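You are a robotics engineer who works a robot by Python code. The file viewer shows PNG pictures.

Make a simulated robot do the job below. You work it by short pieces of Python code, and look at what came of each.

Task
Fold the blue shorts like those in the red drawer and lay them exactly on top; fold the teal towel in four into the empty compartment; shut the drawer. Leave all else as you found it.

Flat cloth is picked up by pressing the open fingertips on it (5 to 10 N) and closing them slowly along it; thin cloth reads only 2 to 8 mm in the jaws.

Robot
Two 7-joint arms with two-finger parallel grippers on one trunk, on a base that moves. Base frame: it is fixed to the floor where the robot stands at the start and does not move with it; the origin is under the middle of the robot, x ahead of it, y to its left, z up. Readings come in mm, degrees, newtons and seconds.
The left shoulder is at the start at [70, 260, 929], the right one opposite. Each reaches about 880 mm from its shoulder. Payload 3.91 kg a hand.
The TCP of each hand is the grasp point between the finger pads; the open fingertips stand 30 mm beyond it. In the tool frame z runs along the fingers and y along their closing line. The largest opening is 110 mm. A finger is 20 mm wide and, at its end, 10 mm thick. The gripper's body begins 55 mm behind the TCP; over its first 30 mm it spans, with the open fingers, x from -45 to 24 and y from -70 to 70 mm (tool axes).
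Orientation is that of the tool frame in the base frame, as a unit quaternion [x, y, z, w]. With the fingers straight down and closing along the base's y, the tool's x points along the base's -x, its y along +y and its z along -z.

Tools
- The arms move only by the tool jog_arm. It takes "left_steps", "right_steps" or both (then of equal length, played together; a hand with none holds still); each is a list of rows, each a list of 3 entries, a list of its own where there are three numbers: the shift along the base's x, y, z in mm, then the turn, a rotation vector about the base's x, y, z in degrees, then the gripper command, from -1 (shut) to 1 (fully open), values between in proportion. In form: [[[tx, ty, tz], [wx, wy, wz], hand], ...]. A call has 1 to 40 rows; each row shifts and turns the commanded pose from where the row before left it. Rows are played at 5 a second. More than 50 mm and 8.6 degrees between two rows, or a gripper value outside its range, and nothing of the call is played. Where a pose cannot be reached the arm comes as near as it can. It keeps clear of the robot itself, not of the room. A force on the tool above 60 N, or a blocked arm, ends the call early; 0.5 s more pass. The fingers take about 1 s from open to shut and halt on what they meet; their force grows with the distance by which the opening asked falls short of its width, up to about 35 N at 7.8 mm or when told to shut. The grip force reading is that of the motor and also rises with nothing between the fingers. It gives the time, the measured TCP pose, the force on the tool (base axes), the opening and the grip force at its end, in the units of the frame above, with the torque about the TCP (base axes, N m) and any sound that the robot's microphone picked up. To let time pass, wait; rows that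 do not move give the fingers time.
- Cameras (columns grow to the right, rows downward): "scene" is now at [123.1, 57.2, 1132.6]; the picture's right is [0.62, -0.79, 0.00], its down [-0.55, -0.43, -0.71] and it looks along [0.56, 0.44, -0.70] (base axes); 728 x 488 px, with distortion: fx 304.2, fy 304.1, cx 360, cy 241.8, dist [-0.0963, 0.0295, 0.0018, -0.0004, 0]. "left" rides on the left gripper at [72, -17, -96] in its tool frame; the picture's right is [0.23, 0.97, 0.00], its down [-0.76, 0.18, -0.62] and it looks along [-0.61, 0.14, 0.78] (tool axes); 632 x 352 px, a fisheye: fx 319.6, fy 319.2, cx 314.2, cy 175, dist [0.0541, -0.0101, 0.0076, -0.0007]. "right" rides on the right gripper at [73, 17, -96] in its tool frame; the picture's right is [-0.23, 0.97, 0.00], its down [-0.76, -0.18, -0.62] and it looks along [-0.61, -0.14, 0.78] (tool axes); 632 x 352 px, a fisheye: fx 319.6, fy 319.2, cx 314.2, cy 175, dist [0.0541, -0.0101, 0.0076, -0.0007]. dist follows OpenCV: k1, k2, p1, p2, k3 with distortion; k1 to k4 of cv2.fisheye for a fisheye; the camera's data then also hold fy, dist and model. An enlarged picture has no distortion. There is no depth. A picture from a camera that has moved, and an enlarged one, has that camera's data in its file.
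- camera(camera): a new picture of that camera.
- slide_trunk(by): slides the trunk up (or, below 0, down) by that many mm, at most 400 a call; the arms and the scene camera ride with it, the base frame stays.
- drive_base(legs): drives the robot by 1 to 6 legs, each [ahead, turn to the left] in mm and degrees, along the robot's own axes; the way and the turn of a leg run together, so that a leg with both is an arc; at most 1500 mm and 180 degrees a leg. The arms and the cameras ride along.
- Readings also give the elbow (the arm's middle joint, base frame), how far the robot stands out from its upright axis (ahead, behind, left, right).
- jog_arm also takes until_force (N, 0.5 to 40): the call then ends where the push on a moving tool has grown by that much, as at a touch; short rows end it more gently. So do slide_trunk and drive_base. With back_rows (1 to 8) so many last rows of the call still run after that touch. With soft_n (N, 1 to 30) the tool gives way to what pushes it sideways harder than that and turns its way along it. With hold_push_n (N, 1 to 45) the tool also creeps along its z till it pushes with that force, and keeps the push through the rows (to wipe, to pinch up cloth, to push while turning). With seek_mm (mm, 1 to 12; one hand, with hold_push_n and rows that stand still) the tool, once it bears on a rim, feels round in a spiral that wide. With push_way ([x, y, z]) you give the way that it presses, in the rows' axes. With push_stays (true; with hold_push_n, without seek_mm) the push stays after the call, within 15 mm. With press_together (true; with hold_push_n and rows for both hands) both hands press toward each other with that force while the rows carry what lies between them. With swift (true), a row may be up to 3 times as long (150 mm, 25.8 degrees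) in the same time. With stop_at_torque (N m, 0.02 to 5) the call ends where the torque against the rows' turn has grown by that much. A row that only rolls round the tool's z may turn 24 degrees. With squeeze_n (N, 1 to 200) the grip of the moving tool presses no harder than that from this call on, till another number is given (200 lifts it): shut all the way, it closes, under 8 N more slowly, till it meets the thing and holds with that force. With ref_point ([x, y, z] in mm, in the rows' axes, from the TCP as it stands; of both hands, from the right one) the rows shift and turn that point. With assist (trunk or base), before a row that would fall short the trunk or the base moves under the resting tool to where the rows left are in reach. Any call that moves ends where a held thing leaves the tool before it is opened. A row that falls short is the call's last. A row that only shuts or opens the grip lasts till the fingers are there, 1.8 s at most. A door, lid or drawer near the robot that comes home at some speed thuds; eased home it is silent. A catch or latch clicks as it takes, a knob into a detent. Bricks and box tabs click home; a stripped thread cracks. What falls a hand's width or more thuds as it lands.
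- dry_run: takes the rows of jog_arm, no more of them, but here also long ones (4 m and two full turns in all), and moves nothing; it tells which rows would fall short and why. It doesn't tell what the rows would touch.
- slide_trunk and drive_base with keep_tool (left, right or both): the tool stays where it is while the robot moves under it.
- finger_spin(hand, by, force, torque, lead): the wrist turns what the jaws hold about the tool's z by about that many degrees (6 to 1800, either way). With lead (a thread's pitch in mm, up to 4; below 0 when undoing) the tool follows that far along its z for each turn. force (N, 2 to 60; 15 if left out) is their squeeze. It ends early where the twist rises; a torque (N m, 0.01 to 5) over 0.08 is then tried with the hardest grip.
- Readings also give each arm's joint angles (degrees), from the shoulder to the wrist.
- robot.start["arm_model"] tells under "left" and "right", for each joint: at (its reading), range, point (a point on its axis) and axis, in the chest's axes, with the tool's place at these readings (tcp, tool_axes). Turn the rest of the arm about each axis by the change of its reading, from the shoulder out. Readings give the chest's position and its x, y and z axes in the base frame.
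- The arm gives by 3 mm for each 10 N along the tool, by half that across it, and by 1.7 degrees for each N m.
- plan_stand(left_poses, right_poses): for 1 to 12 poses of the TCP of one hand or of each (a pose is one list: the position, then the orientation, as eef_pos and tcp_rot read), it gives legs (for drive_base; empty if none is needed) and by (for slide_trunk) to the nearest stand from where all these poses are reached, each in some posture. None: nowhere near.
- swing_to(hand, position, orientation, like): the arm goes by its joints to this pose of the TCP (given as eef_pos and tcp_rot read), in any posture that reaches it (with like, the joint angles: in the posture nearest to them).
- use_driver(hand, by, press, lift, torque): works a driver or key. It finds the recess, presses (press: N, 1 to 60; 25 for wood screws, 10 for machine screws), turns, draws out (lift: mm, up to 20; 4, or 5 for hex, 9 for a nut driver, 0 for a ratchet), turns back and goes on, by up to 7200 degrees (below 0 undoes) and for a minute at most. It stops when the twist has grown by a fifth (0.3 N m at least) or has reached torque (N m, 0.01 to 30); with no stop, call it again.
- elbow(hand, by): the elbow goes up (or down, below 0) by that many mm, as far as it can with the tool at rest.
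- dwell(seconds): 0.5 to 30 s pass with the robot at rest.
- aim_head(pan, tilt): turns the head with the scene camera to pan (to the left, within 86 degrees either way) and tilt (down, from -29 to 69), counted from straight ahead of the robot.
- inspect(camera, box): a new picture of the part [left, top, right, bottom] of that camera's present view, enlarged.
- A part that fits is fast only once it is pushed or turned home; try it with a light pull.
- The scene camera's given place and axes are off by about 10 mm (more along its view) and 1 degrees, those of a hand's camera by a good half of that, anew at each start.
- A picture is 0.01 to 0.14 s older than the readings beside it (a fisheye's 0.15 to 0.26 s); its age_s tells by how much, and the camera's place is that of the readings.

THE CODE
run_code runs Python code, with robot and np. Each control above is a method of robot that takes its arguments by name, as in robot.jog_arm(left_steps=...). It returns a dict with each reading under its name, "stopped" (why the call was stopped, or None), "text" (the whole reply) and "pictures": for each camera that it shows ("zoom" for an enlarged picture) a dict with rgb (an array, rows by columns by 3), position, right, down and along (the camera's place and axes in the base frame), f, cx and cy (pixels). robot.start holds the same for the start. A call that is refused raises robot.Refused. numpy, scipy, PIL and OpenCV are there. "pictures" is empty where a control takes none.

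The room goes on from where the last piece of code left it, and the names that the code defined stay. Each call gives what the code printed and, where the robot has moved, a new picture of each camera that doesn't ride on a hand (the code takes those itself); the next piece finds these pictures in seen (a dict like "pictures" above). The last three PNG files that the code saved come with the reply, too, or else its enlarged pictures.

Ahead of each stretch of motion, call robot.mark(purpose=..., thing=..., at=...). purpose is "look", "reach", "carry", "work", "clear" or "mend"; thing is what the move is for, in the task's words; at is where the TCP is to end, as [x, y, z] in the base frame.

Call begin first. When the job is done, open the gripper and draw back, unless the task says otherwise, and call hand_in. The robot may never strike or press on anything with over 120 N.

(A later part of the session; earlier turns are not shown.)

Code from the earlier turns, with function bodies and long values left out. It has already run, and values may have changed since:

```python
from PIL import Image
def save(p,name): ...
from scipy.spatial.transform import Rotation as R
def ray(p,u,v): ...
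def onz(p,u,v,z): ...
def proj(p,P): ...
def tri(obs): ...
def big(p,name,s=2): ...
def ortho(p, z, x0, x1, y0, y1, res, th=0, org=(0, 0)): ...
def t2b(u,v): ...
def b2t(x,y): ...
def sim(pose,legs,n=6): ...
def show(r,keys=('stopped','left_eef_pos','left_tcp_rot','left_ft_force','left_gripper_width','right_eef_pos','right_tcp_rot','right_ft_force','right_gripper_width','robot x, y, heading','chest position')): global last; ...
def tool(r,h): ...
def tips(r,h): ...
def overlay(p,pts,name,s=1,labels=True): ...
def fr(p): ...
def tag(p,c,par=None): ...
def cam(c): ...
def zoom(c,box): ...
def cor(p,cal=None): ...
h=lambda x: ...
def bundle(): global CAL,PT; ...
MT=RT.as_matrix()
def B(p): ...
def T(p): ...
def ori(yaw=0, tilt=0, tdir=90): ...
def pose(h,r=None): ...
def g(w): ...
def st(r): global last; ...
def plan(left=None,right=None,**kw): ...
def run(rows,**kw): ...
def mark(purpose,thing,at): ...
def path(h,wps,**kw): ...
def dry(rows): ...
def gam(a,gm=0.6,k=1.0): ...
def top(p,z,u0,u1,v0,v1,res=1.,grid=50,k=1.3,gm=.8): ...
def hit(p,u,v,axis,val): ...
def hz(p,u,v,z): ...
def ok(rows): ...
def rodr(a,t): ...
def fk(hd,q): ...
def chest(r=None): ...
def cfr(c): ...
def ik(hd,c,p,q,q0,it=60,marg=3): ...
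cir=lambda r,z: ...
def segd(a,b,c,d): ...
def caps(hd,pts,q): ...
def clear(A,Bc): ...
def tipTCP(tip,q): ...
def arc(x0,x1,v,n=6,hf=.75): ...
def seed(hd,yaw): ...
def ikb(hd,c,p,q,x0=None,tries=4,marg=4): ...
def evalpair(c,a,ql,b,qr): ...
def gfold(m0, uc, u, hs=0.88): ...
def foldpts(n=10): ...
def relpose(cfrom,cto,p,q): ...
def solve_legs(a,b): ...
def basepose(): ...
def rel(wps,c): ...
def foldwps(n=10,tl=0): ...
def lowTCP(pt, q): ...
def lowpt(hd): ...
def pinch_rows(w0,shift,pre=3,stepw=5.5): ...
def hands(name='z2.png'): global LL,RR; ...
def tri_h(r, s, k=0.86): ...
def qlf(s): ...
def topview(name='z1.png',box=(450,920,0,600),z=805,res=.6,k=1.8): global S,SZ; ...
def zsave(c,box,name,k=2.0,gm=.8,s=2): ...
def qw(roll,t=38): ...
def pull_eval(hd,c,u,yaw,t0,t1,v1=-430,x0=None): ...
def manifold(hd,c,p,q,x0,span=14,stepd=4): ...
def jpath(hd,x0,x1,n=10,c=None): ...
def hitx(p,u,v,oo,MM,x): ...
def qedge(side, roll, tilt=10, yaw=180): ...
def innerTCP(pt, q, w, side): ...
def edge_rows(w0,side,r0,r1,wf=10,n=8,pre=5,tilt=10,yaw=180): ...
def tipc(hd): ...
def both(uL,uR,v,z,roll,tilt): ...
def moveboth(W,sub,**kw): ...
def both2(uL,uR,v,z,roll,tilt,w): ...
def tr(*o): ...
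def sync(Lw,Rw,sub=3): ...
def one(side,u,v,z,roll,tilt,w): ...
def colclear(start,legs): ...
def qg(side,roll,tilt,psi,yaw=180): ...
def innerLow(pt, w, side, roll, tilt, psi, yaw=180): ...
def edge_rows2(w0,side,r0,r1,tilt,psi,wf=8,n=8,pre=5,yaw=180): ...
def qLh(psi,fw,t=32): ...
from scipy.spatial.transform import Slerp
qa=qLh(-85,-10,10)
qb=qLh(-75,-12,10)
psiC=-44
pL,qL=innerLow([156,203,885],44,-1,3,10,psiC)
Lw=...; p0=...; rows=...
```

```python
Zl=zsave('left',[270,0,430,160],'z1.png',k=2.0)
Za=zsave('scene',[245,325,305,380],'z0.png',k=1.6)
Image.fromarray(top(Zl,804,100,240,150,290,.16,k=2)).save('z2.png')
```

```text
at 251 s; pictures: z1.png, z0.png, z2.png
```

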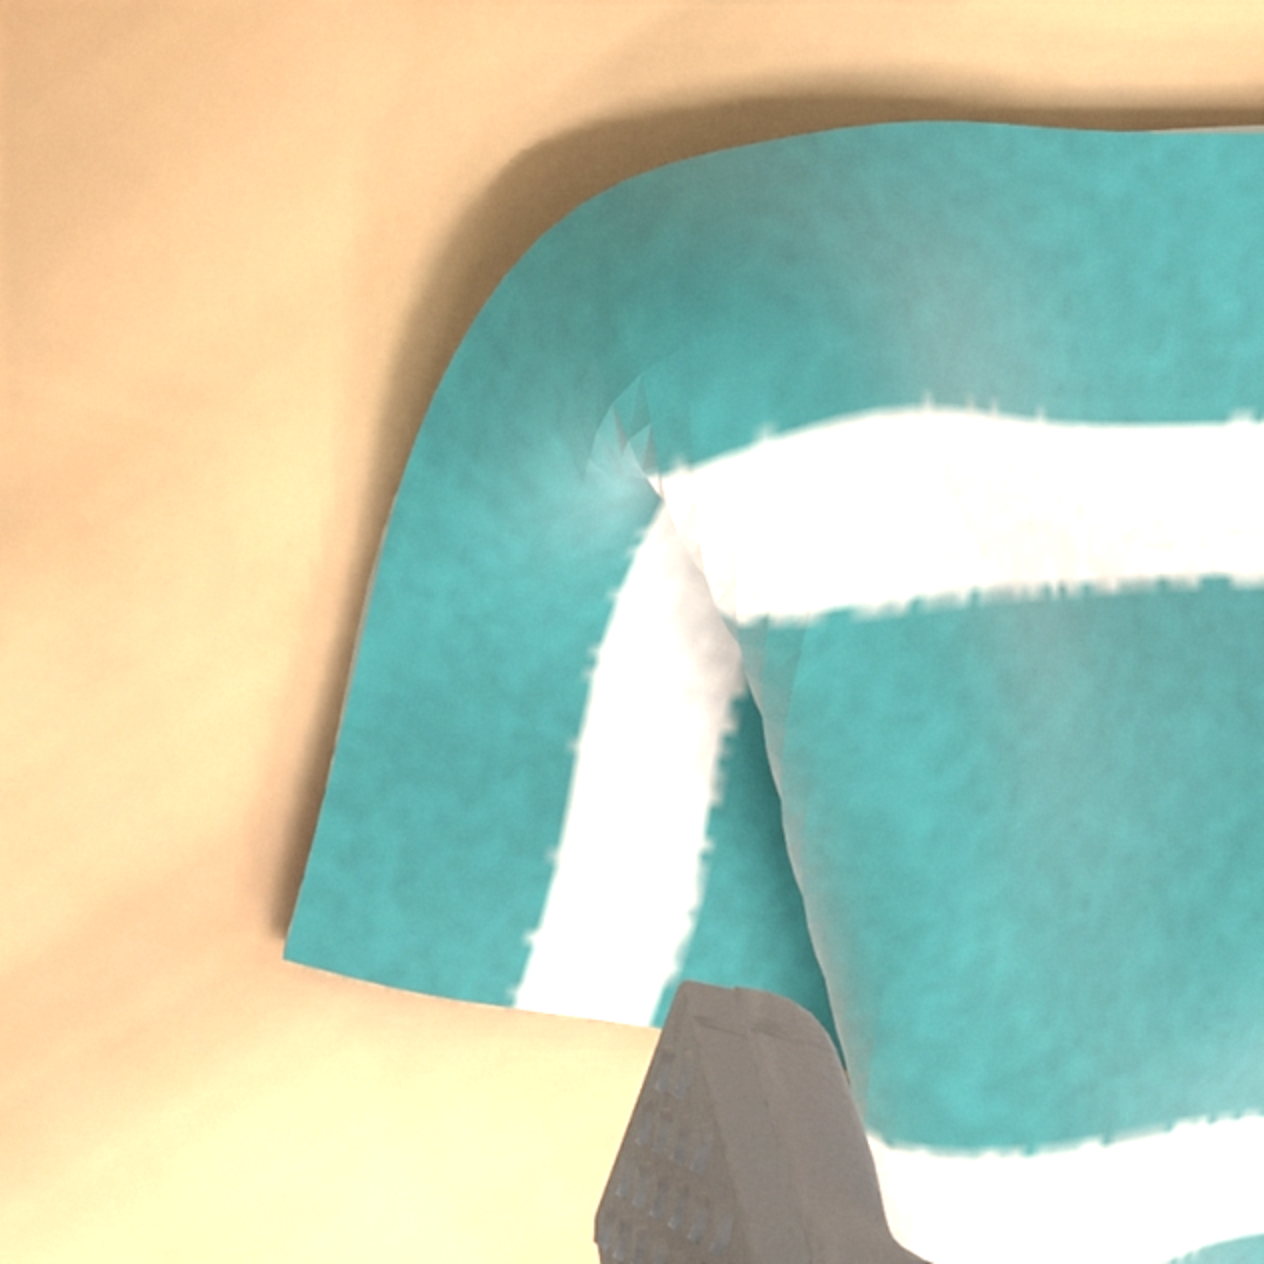

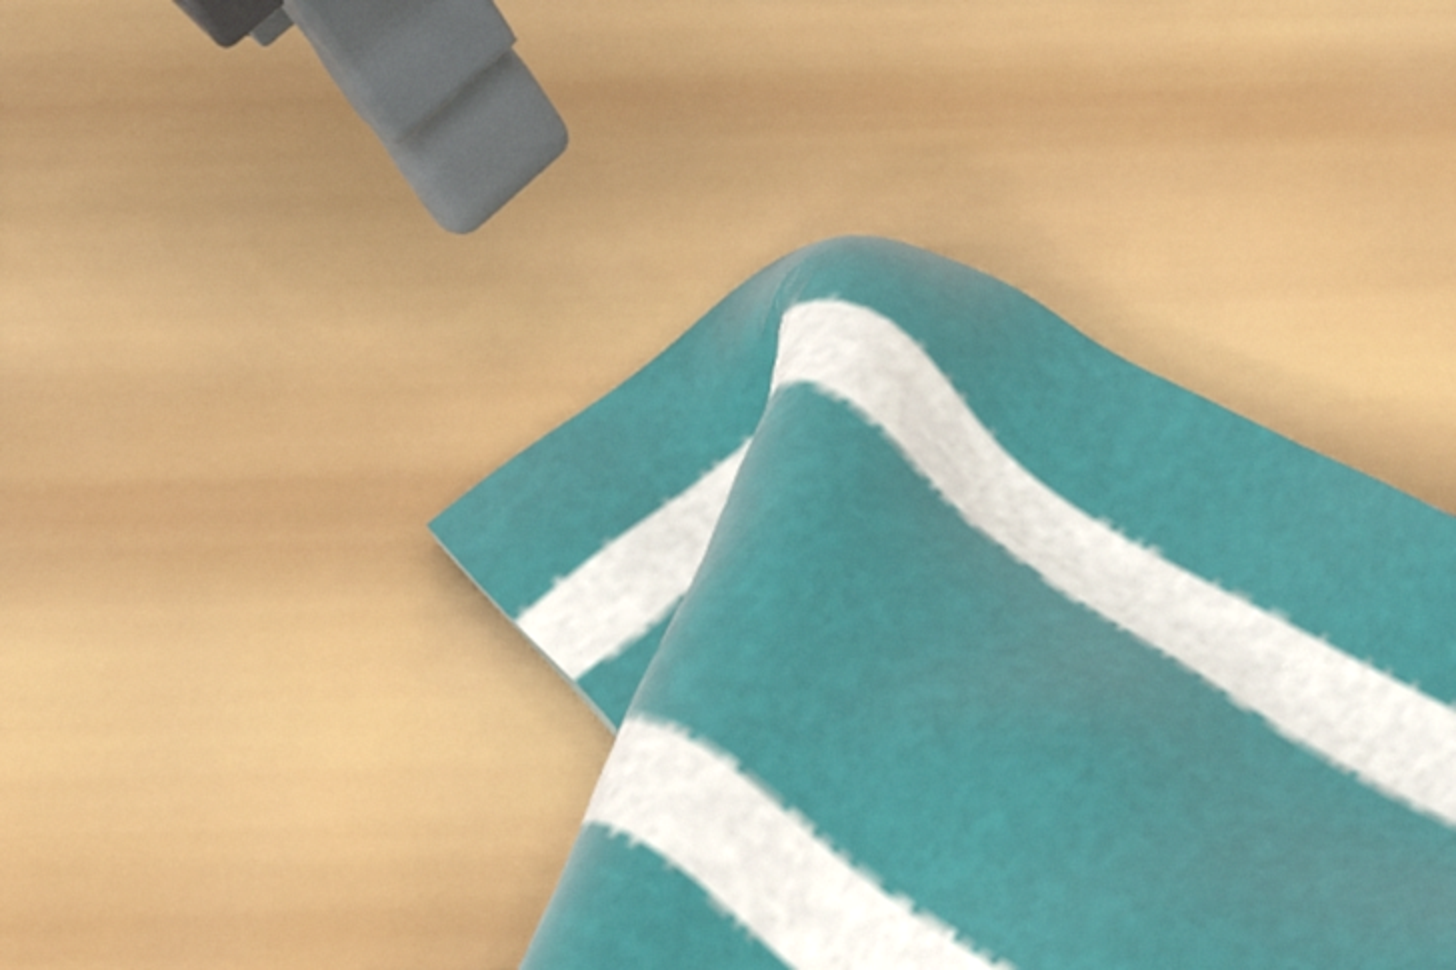

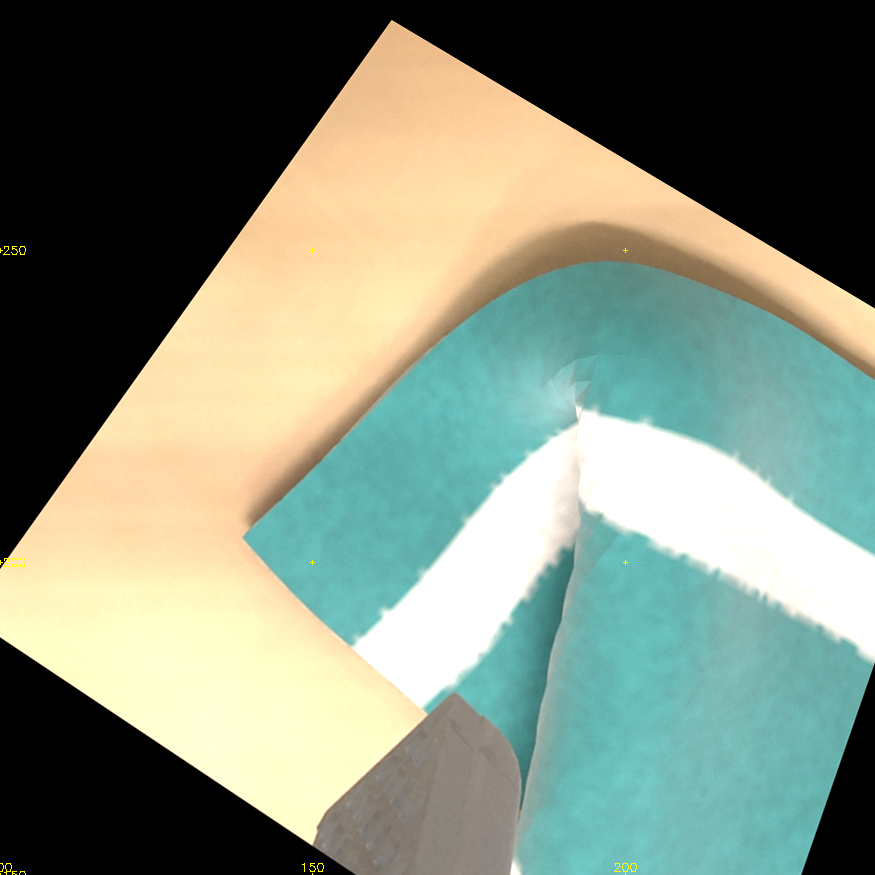

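```python
psiC=-45;e1=np.array([.707,.707,0]);e2=np.array([.707,-.707,0])
ptC=np.array([139,205,806.])+6*e1+22*e2
pL,qL=innerLow(ptC,40,-1,3.5,10,psiC)
rows=sync([(pL+[0,0,25],qL,g(40)),(pL,qL,g(40))],None,[2,2])
mark('reach','teal towel',pL)
r=run(rows)
if not r['stopped']:
    r=run({'left_steps':edge_rows2(40,-1,3.5,9,10,psiC,pre=4)},hold_push_n=7,push_way=[0,0,-1])
    print(lowpt('left'))
    Zl=zsave('left',[240,60,400,220],'z2.png',k=2.0)
    p0,q0=pose('left');mark('work','teal towel',p0+[-6,6,35])
    r=run({'left_steps':[[(MT@np.array(d,float)).tolist(),[0,0,0],-1] for d in ([0,0,1.5],[0,0,1.5],[0,0,3],[-2,2,9],[-4,4,20])]})
    Zl=zsave('left',[220,20,420,220],'z1.png',k=2.0)
    Za=zsave('scene',[235,315,305,380],'z0.png',k=1.6)
```

```text
t 252.2 stopped None base [ 388.1 -423.4] 88.9 chest z 1271.4
  left [146.5 212.7 835.1] z [0.17, 0.08, -0.98] y [0.71, -0.7, 0.07] F [-0.1  0.1 -0.8] w 40.0 gf 0.1 J [85, 23, -125, 65, -44, 14, -84]
  right [373.1 144.9 865.5] z [-0.24, -0.05, -0.97] y [0.55, 0.82, -0.18] F [-0.5  0.   0.2] w 2.4 gf 35.0 J [82, -3, -110, 60, -58, 11, -80]
   ["left joints allow a turn about the tool's z of: [100.0, -290.0]", 'stops so far: 1, the hardest at 76 N']
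t 255.1 stopped None base [ 388.1 -423.4] 88.9 chest z 1271.4
  left [156.  204.1 832.9] z [0.23, 0.01, -0.97] y [0.7, -0.69, 0.15] F [-0.9  0.8  7.3] w 2.0 gf 34.8 J [84, 23, -124, 63, -44, 19, -85]
  right [373.3 144.6 865.6] z [-0.24, -0.05, -0.97] y [0.55, 0.82, -0.18] F [-0.5 -0.1  0.2] w 2.4 gf 34.7 J [82, -3, -110, 60, -58, 11, -80]
   ["left joints allow a turn about the tool's z of: [100.0, -290.0]", 'stops so far: 1, the hardest at 76 N']
[156.1 197.4 802. ]
t 256.6 stopped None base [ 388.1 -423.4] 88.9 chest z 1271.4
  left [149.8 208.8 865. ] z [0.23, 0.01, -0.97] y [0.7, -0.69, 0.16] F [ 0.4 -0.1 -1. ] w 2.0 gf 35.0 J [88, 24, -123, 65, -47, 20, -85]
  right [373.1 144.8 865.7] z [-0.24, -0.05, -0.97] y [0.55, 0.82, -0.18] F [-0.7 -0.2  0.5] w 2.4 gf 34.6 J [82, -3, -110, 60, -58, 11, -80]
   ["left joints allow a turn about the tool's z of: [100.0, -280.0]", 'stops so far: 1, the hardest at 76 N']
at 257 s; pictures: scene, z2.png, z1.png, z0.png
```

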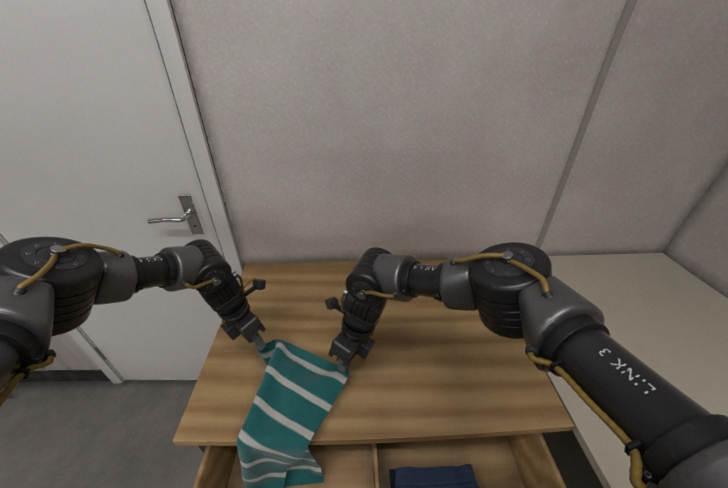

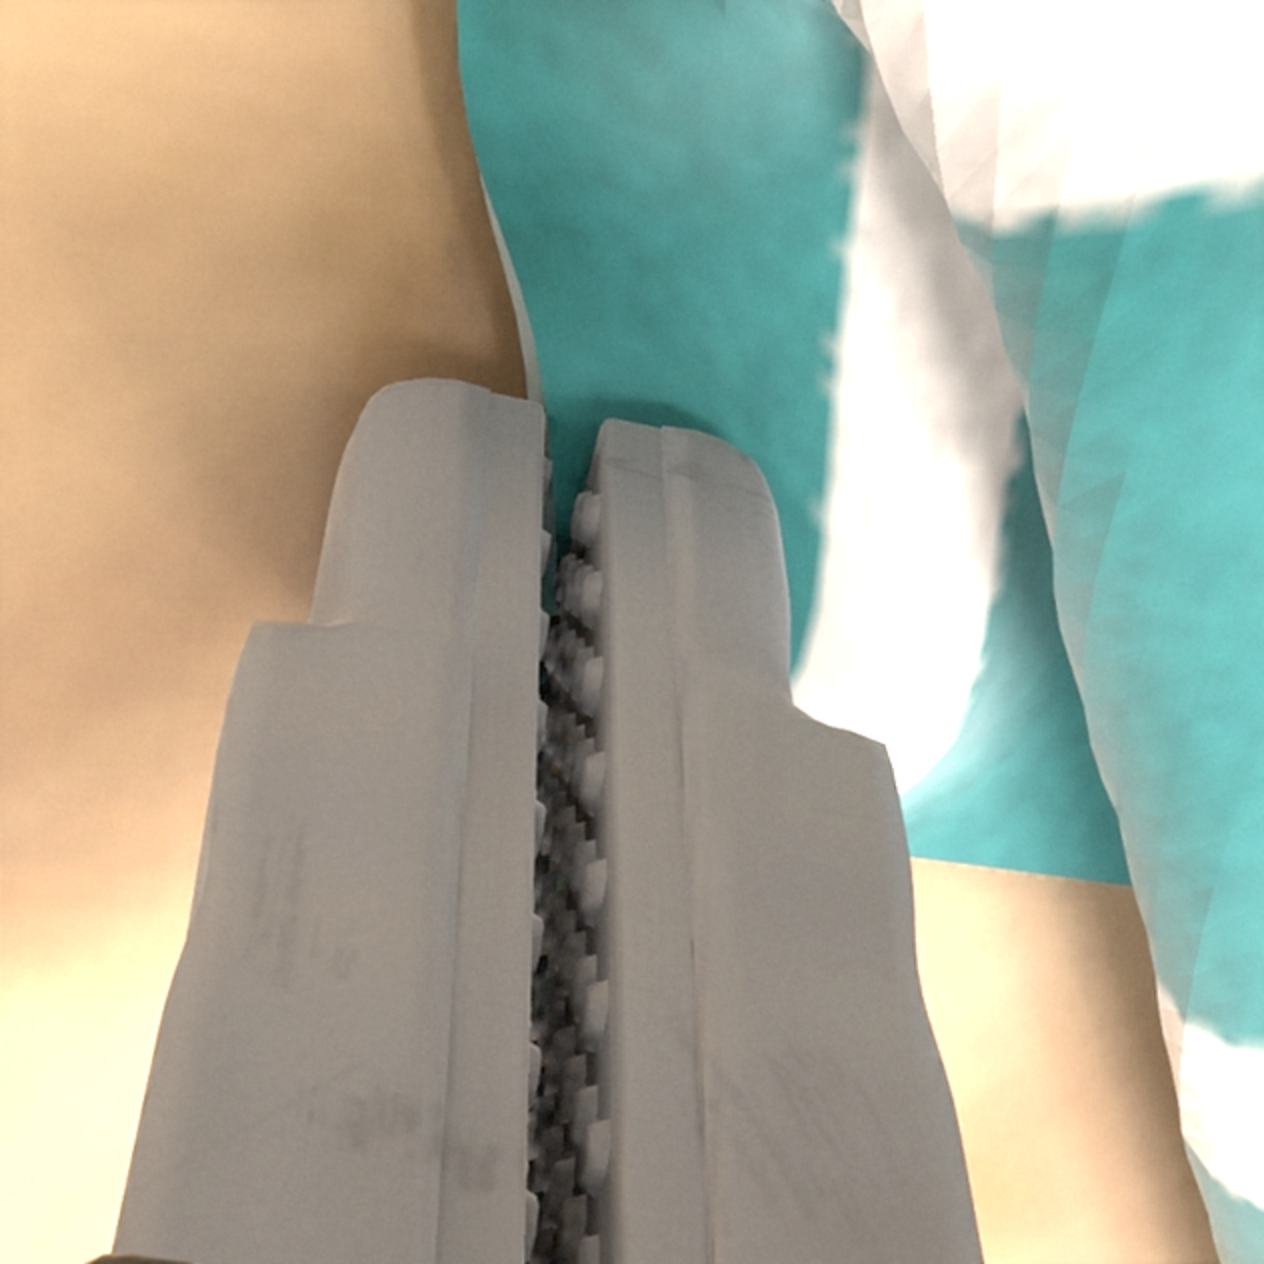

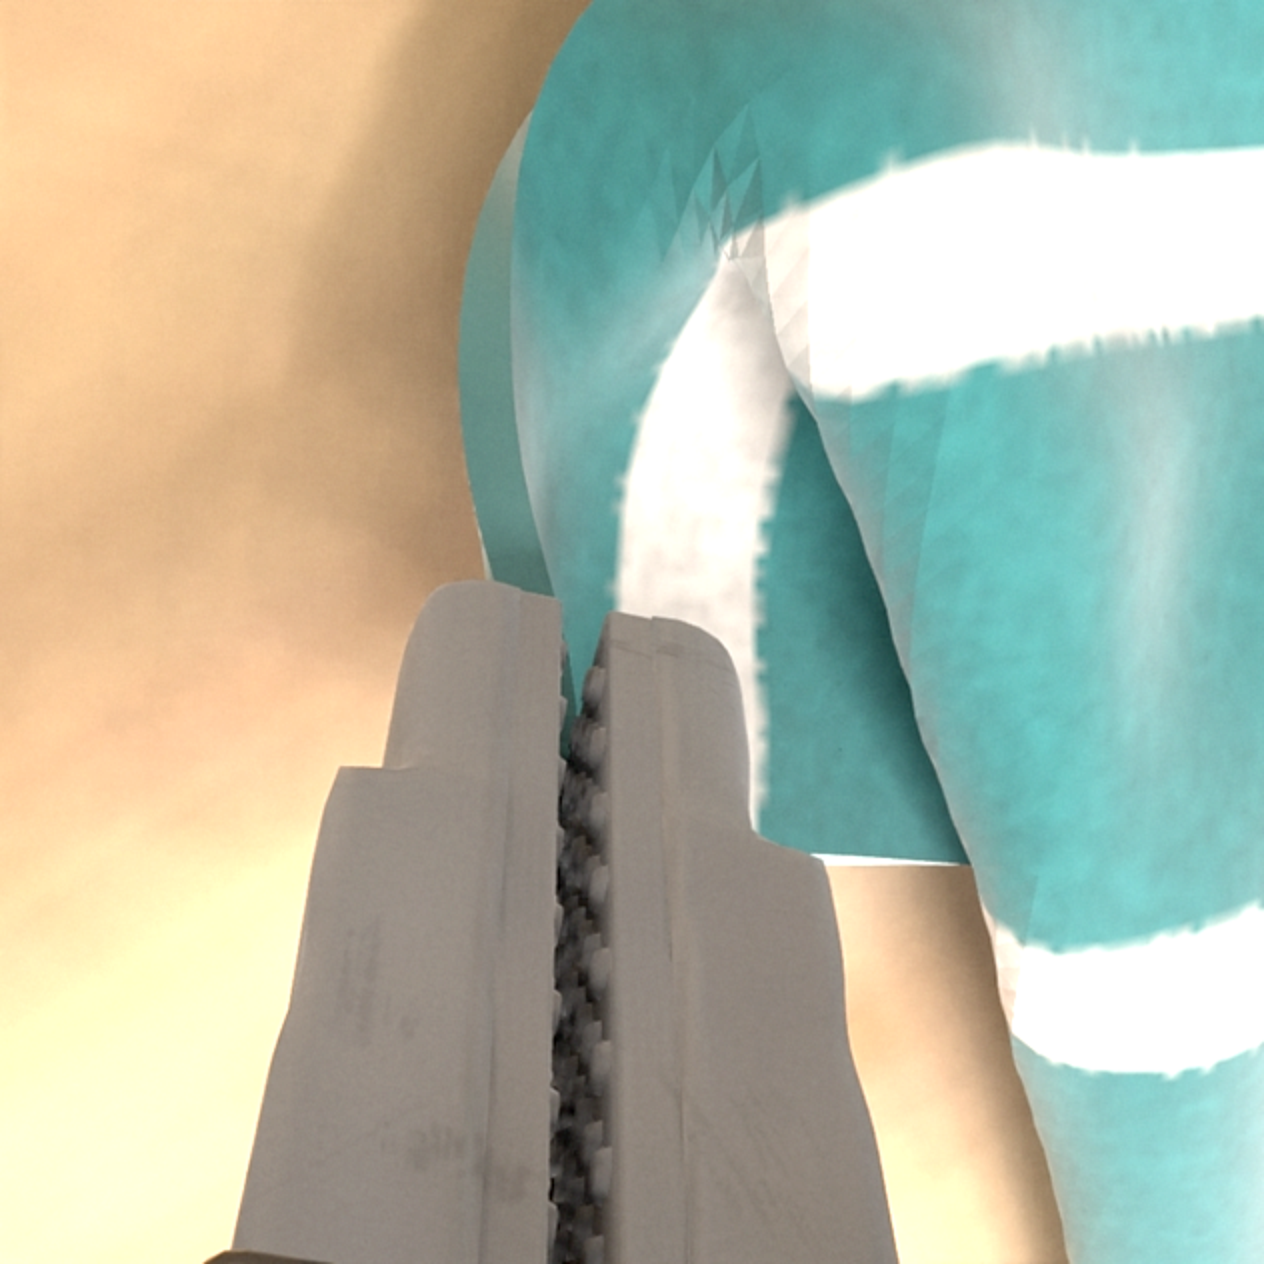

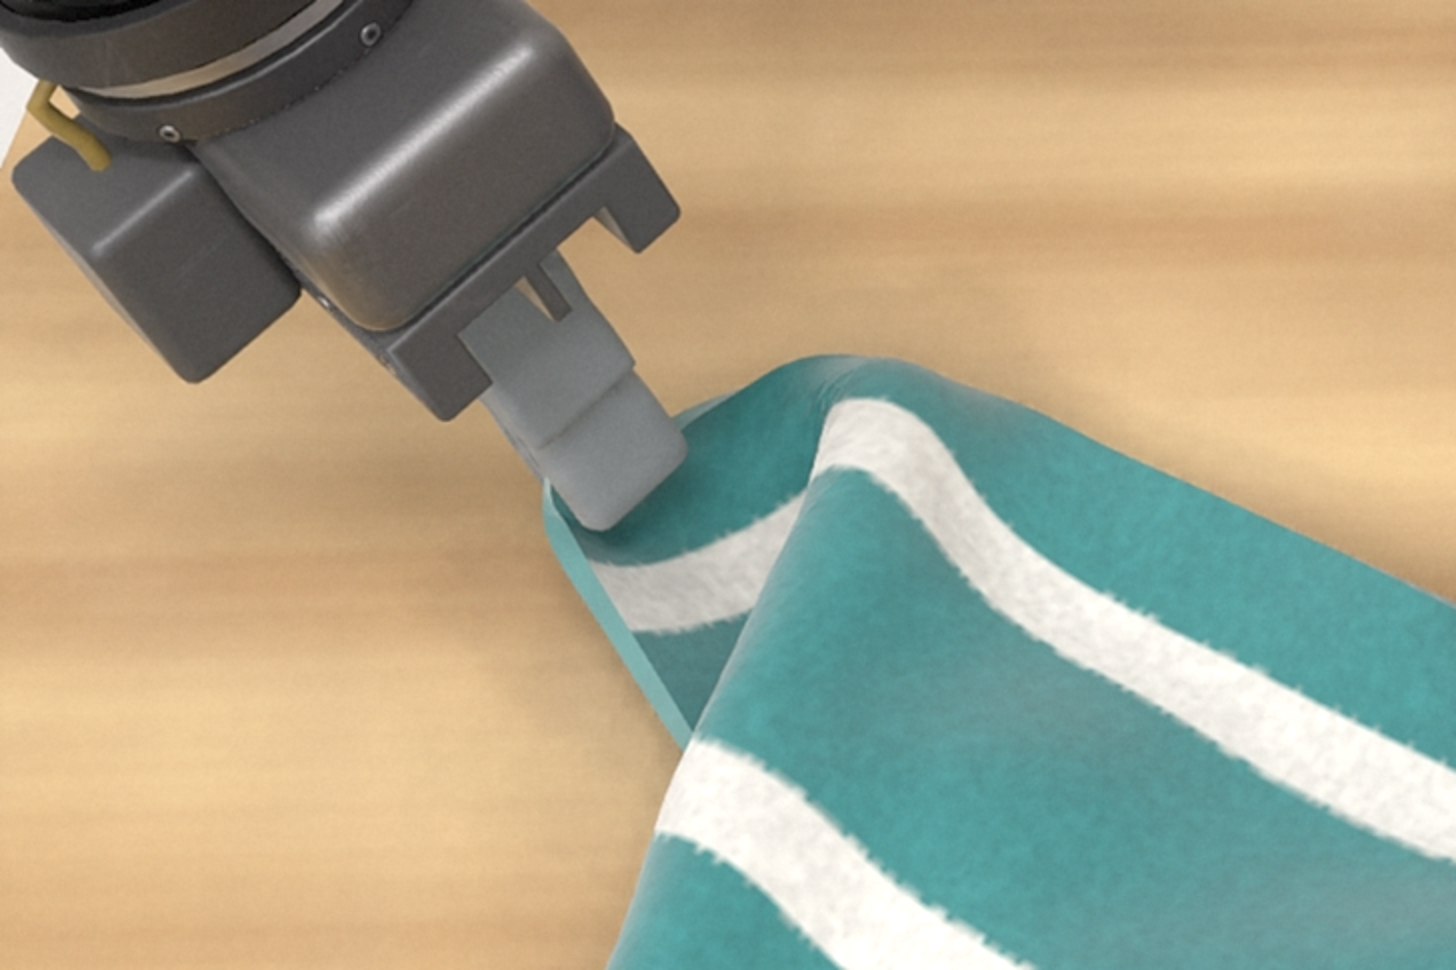

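```python
def pair(uc,v,z,d,fw,t=12,psi=90,dv=0):
    a=qLh(-psi,fw,t);b=qLh(psi,fw,t)
    return (tipTCP([uc-d/2,v+dv,z],a),a,-1),(tipTCP([uc+d/2,v-dv,z],b),b,-1)
W=[pair(264,180,900,238,-5,psi=72,dv=20),pair(268,165,1030,248,5,psi=90),pair(270,110,1200,250,18),pair(270,60,1320,250,28)]
Lw=[w[0] for w in W];Rw=[w[1] for w in W]
rows=sync(Lw,Rw,[4,4,5,5])
for hd,w in(('left',Lw),('right',Rw)):
    x=np.array(last[hd+'_joint angles'])
    for p,q,_ in w:
        x,e,pts=ikb(hd,chest(),p,q,x);print(hd,np.round(x),round(e,1),np.round(pts[3]))
print(ok(rows))
```

```text
left [  98.   25. -130.   73.  -47.   25. -107.] 0.0 [  -4.    7. 1302.]
left [ 117.   34. -129.   96.  -50.   20. -116.] 0.1 [ -56.  -42. 1401.]
left [ 140.   42. -123.  116.  -59.   20. -105.] 0.0 [ -99. -137. 1490.]
left [ 157.   44. -117.  121.  -65.   26. -101.] 0.0 [-113. -215. 1532.]
right [  91.   -2. -112.   65.  -59.   15.  -92.] 0.0 [ 618.   21. 1264.]
right [ 105.    4. -109.   79.  -62.   16. -102.] 0.0 [ 652.   12. 1363.]
right [124.   9. -98. 100. -70.  14. -87.] 0.0 [ 687.  -41. 1479.]
right [138.  11. -90. 106. -75.  19. -81.] 0.0 [ 694. -106. 1553.]
18 rows: every row is in reach
True
at 257 s; pictures: scene
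```

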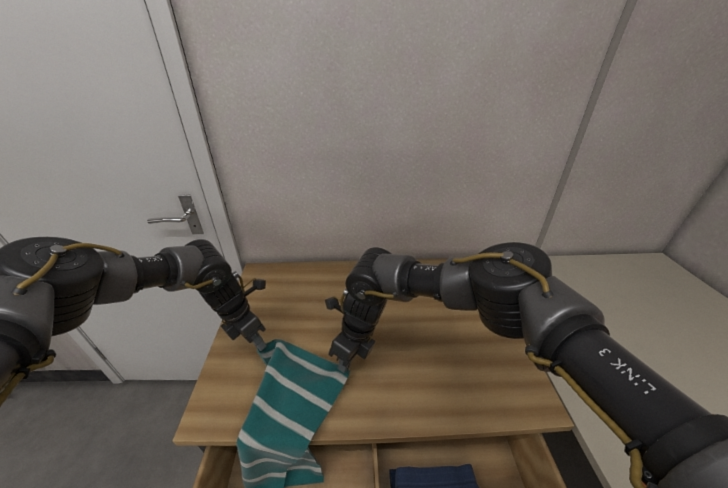

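```python
mark('work','teal towel',Lw[-1][0]);r=run(rows)
hands();Z1=zsave('scene',[120,100,440,450],'z1.png',k=1.6)
```

```text
t 261.7 stopped None base [ 388.1 -423.4] 88.9 chest z 1271.3
  left [ 138.6   46.3 1345.9] z [0.21, 0.46, -0.86] y [0.0, -0.88, -0.47] F [-0.1  0.3 -2.2] w 1.8 gf 34.8 J [153, 46, -111, 121, -69, 26, -101]
  right [ 401.7   47.2 1346. ] z [-0.21, 0.46, -0.86] y [-0.0, 0.88, 0.47] F [ 0.   0.1 -0.2] w 2.4 gf 35.0 J [142, 11, -95, 107, -69, 21, -80]
   ["left joints allow a turn about the tool's z of: [70.0, -270.0]", "right joints allow a turn about the tool's z of: [250.0, -100.0]", 'stops so far: 1, the hardest at 76 N']
at 263 s; pictures: scene, z2.png, z1.png
```

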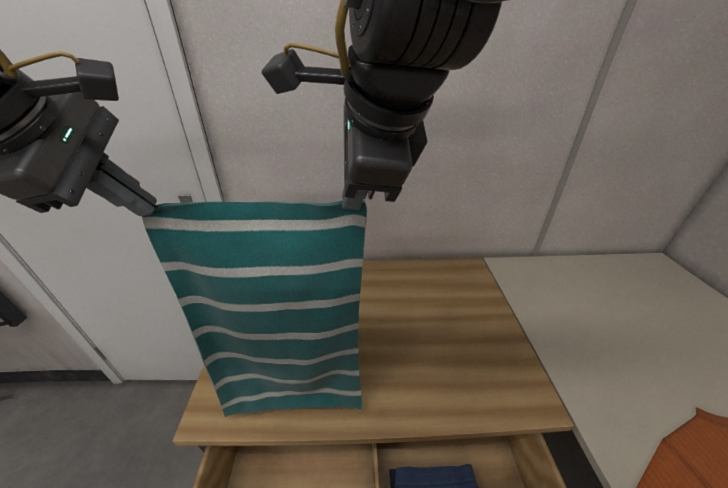

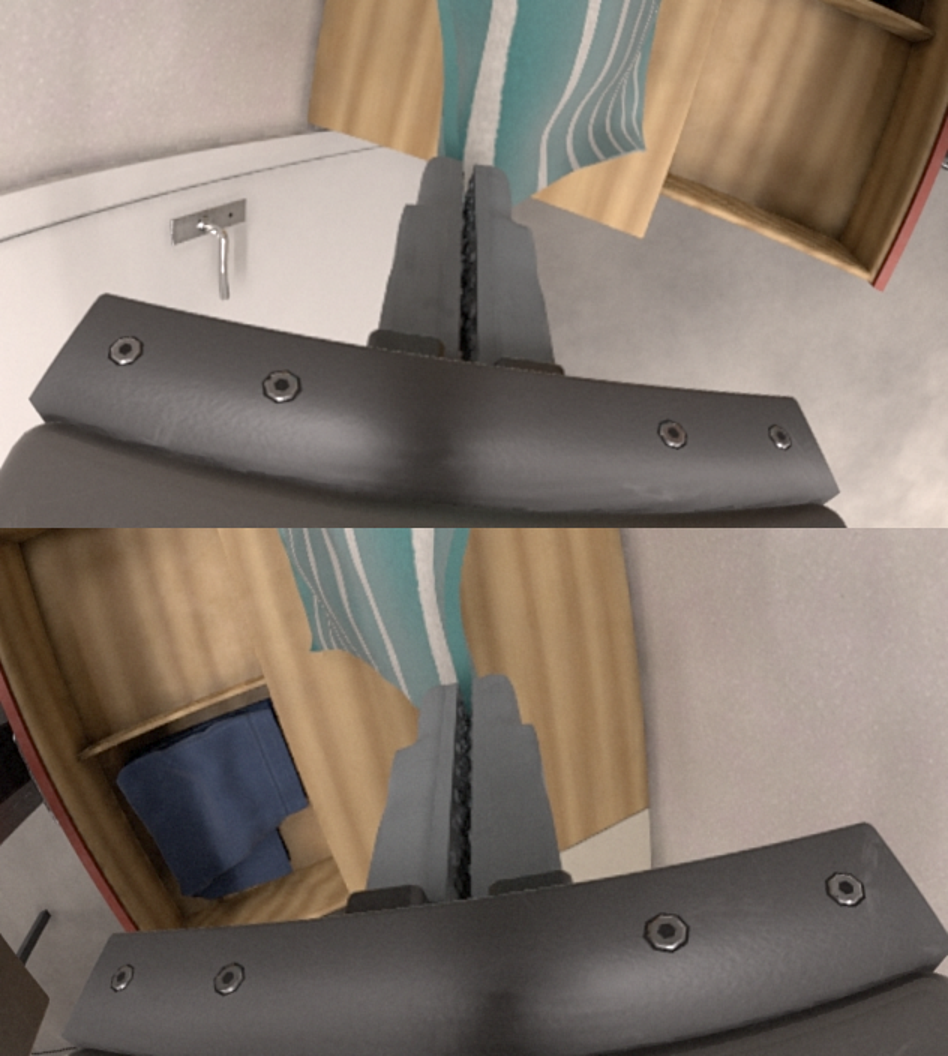

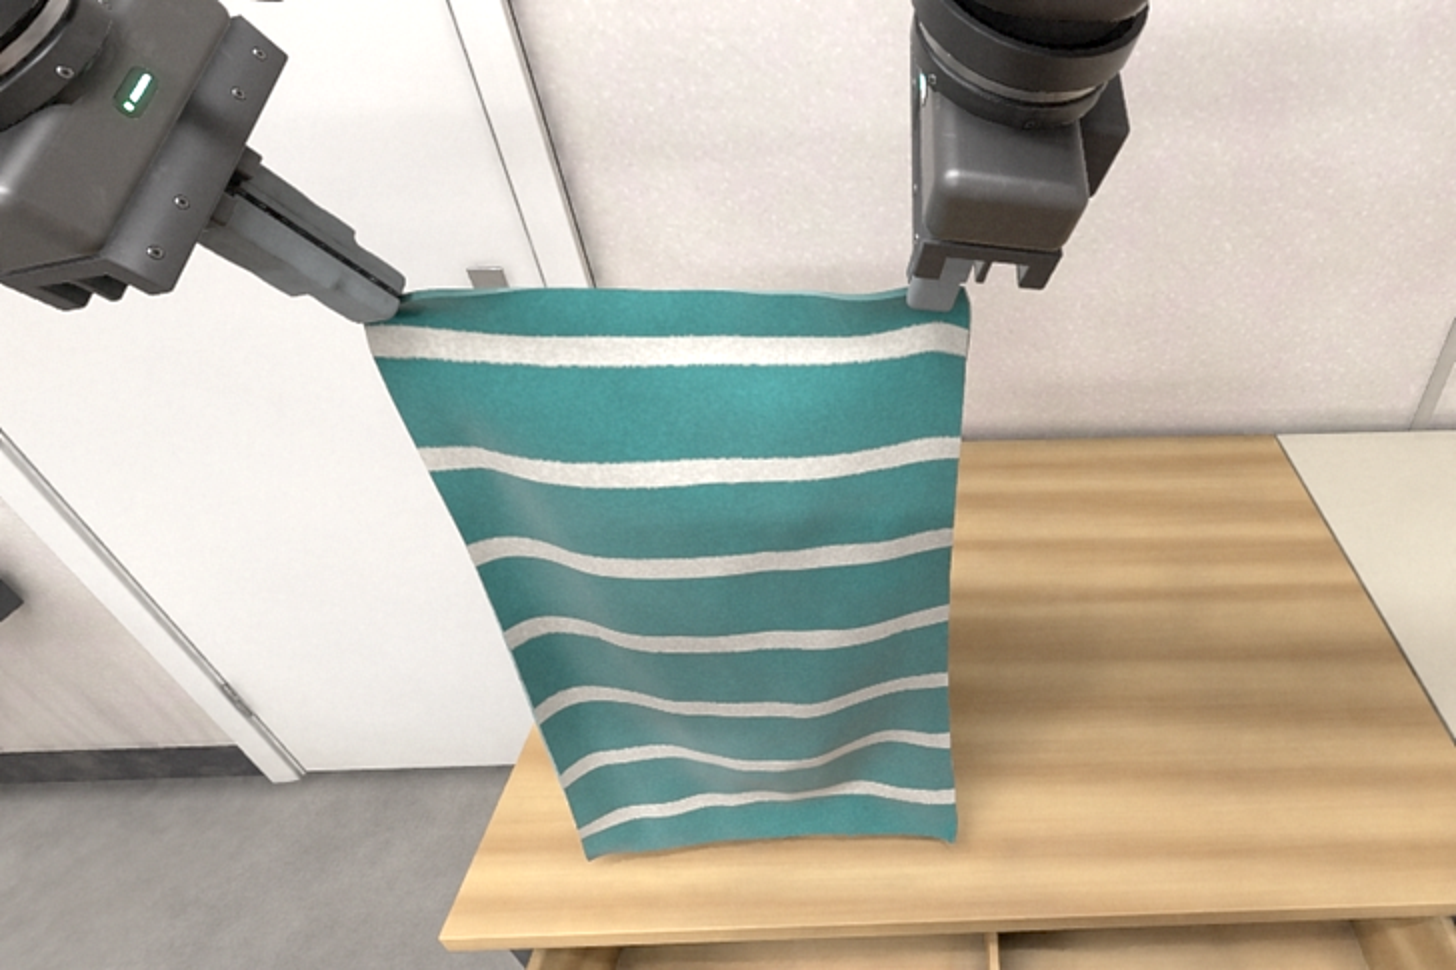

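```python
Zl=zsave('left',[370,40,480,150],'z0.png',k=1.8)
Zr=zsave('right',[160,20,270,130],'z1.png',k=1.8)
Za=zsave('scene',[205,360,385,440],'z2.png',k=1.6)
```

```text
at 265 s; pictures: z0.png, z1.png, z2.png
```

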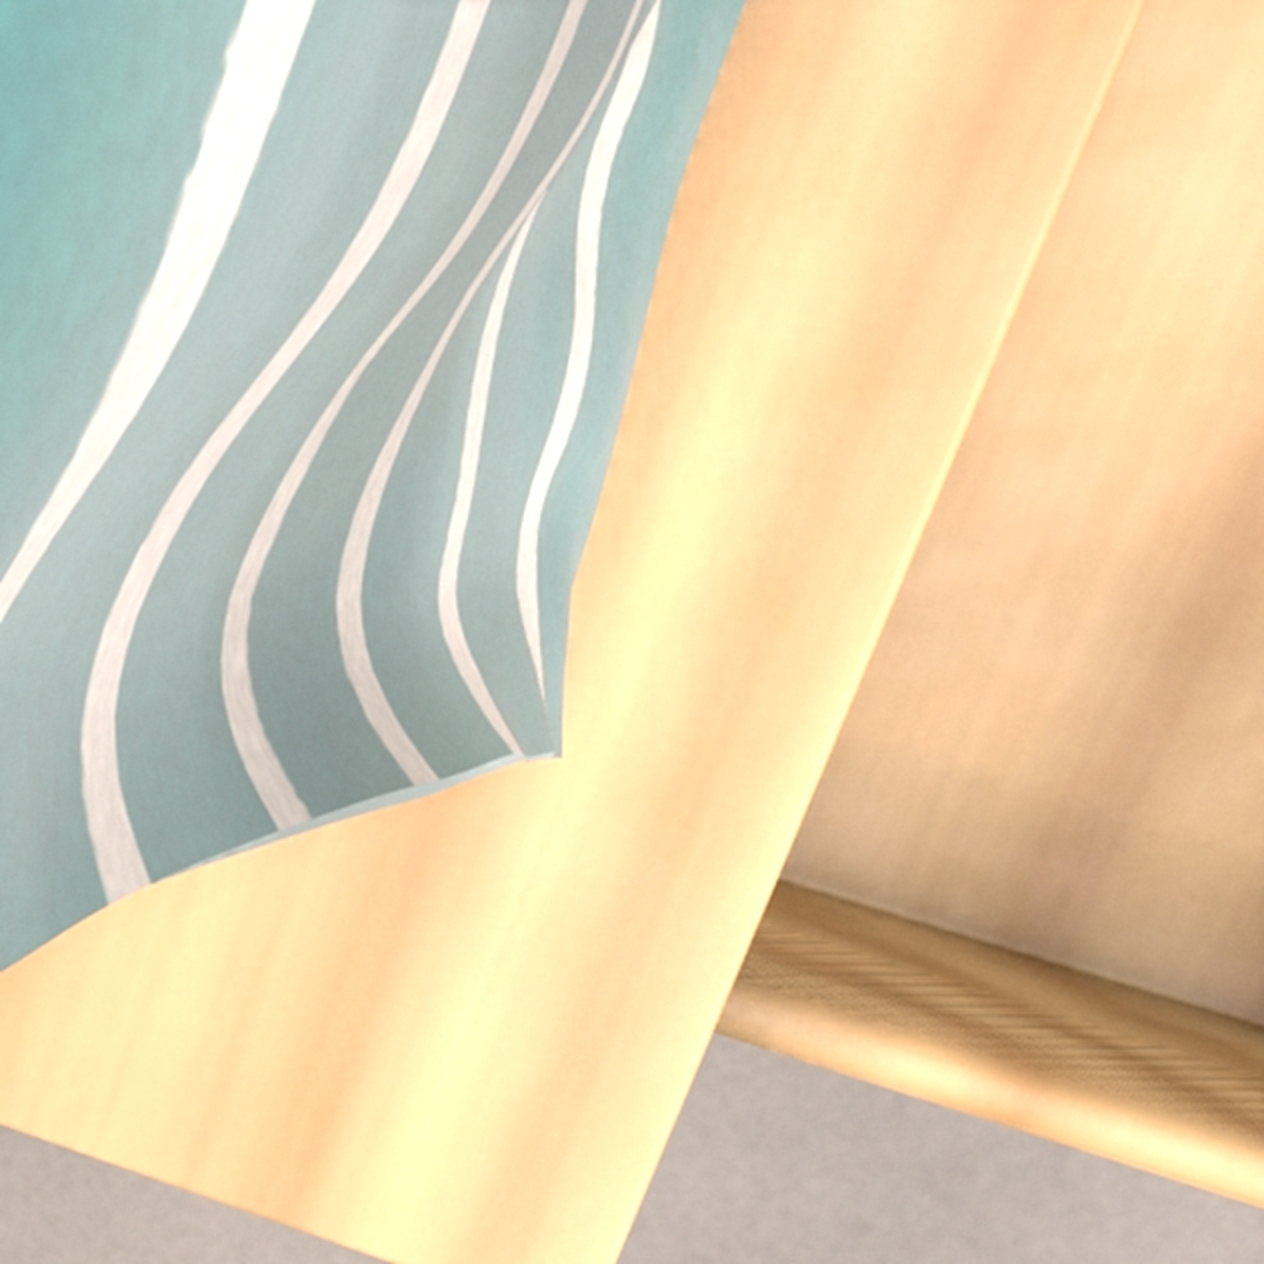

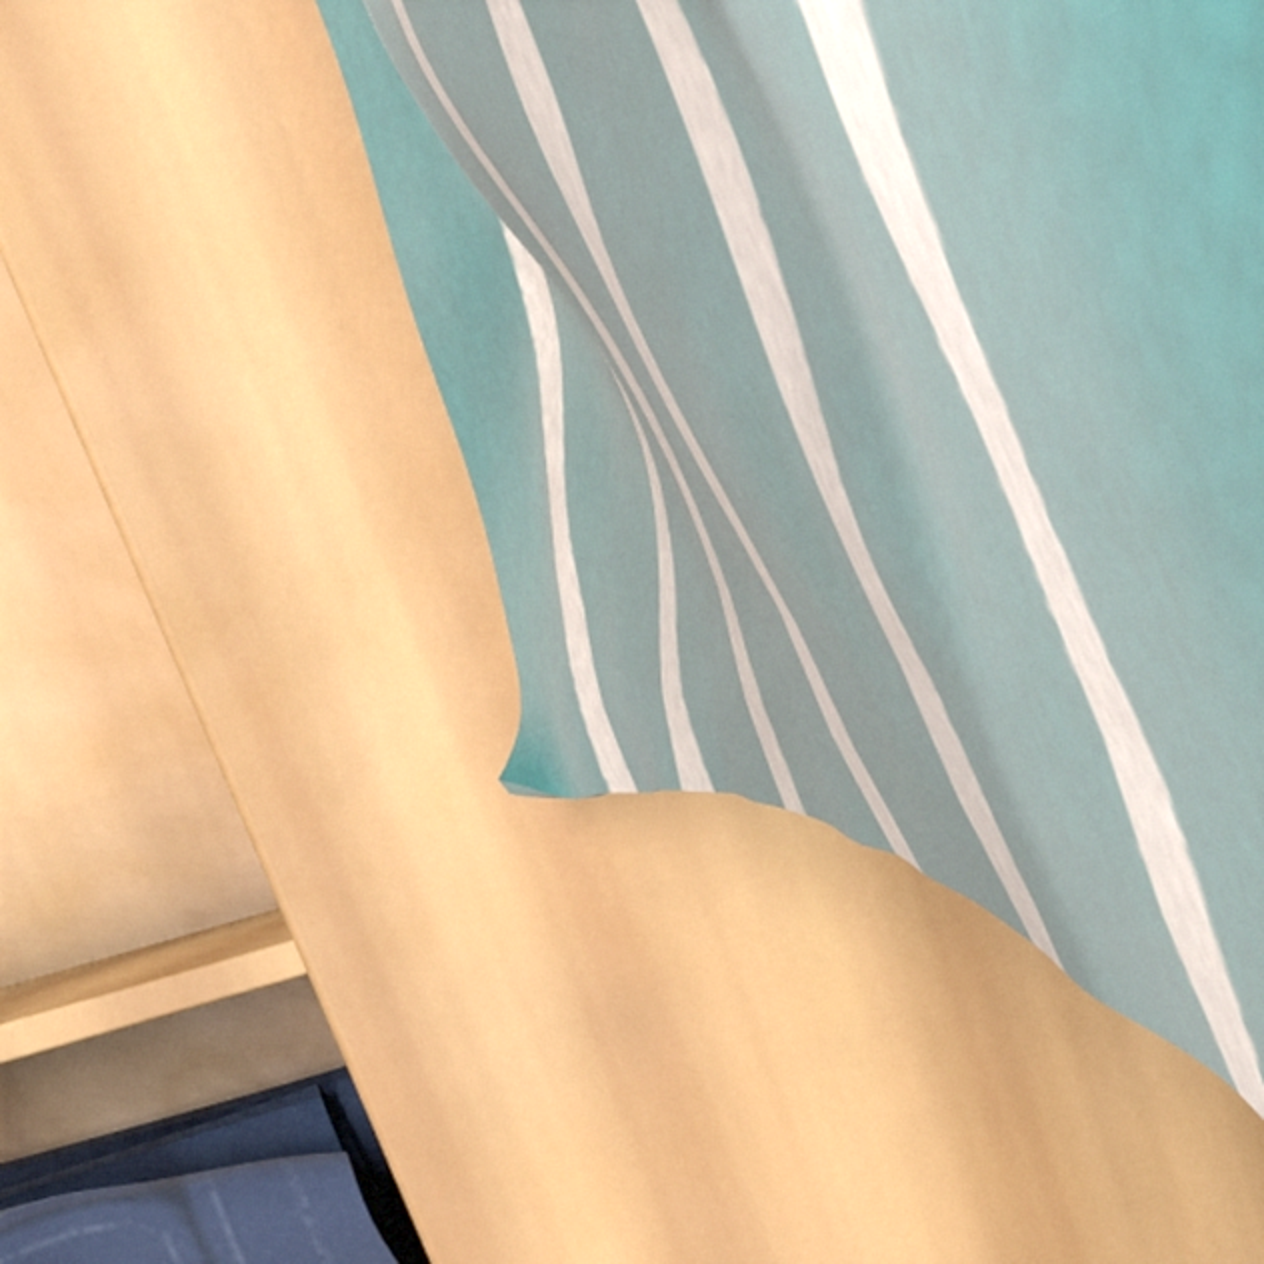

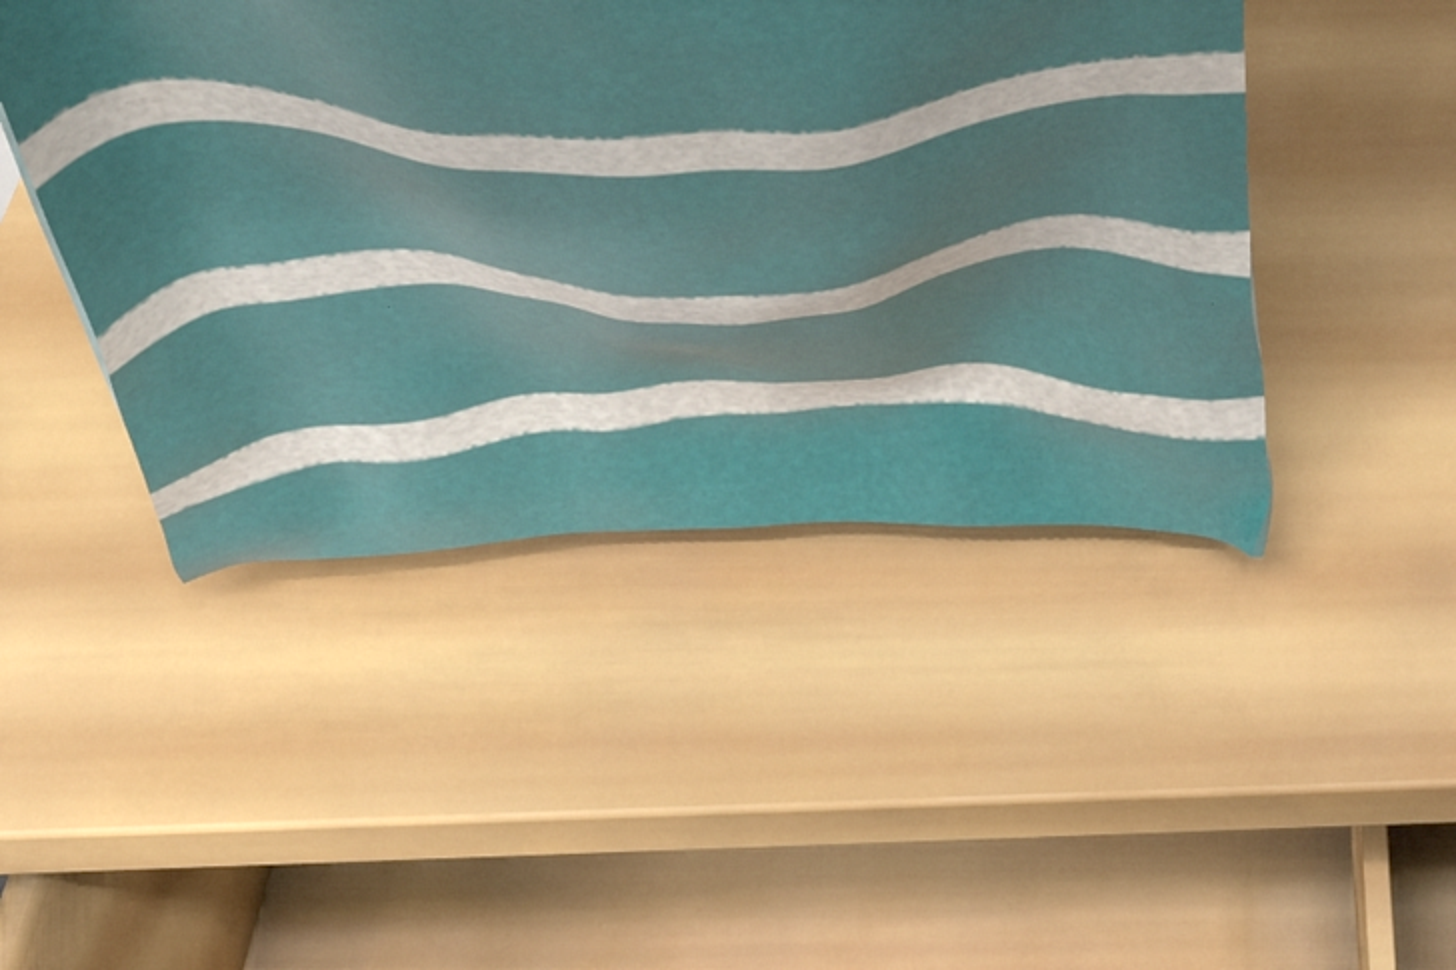

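```python
print('D',tr((Zl,560,756),(Za,184,582)))
print('A',tr((Zr,500,779),(Za,1262,555)))
print('s7 right',tr((Zr,622,792),(Za,1264,417)),'s6',tr((Zr,697,792),(Za,1249,254)),'s5',tr((Zr,797,812),(Za,1245,73)))
print('s6 left',tr((Zl,520,754),(Za,104,358)),'s5',tr((Zl,427,780),(Za,27,168)))
print(tipc('left'),tipc('right'))
for px in [(364,322),(969,289),(660,289)]:
    print(hit(Z1,h(px[0]),h(px[1]),1,60))
print(hz(Za,h(800),h(524),806),hz(Za,h(800),h(537),800))
```

```text
D (array([116.3,  42.8, 839.8]), array([0.1, 0.1]))
A (array([402.6,  44.1, 829.8]), array([0.2, 0.2]))
s7 right (array([405.3,  59.9, 871.9]), array([1.6, 1.6])) s6 (array([402.2,  64.6, 941.4]), array([1.6, 1.6])) s5 (array([ 401.9,   69. , 1009.7]), array([1.3, 1.3]))
s6 left (array([127.9,  42.1, 951.1]), array([0., 0.])) s5 (array([ 129.4,   47.3, 1020.5]), array([0.1, 0.1]))
[ 145.    60.1 1320. ] [ 395.4   61.  1320.1]
[ 133.3   60.  1309.4]
[ 413.3   60.  1319.2]
[ 272.3   60.  1322.9]
[271.7  68.3 806. ] [271.1  67.6 800. ]
at 265 s; pictures: none, as the robot has not moved
```

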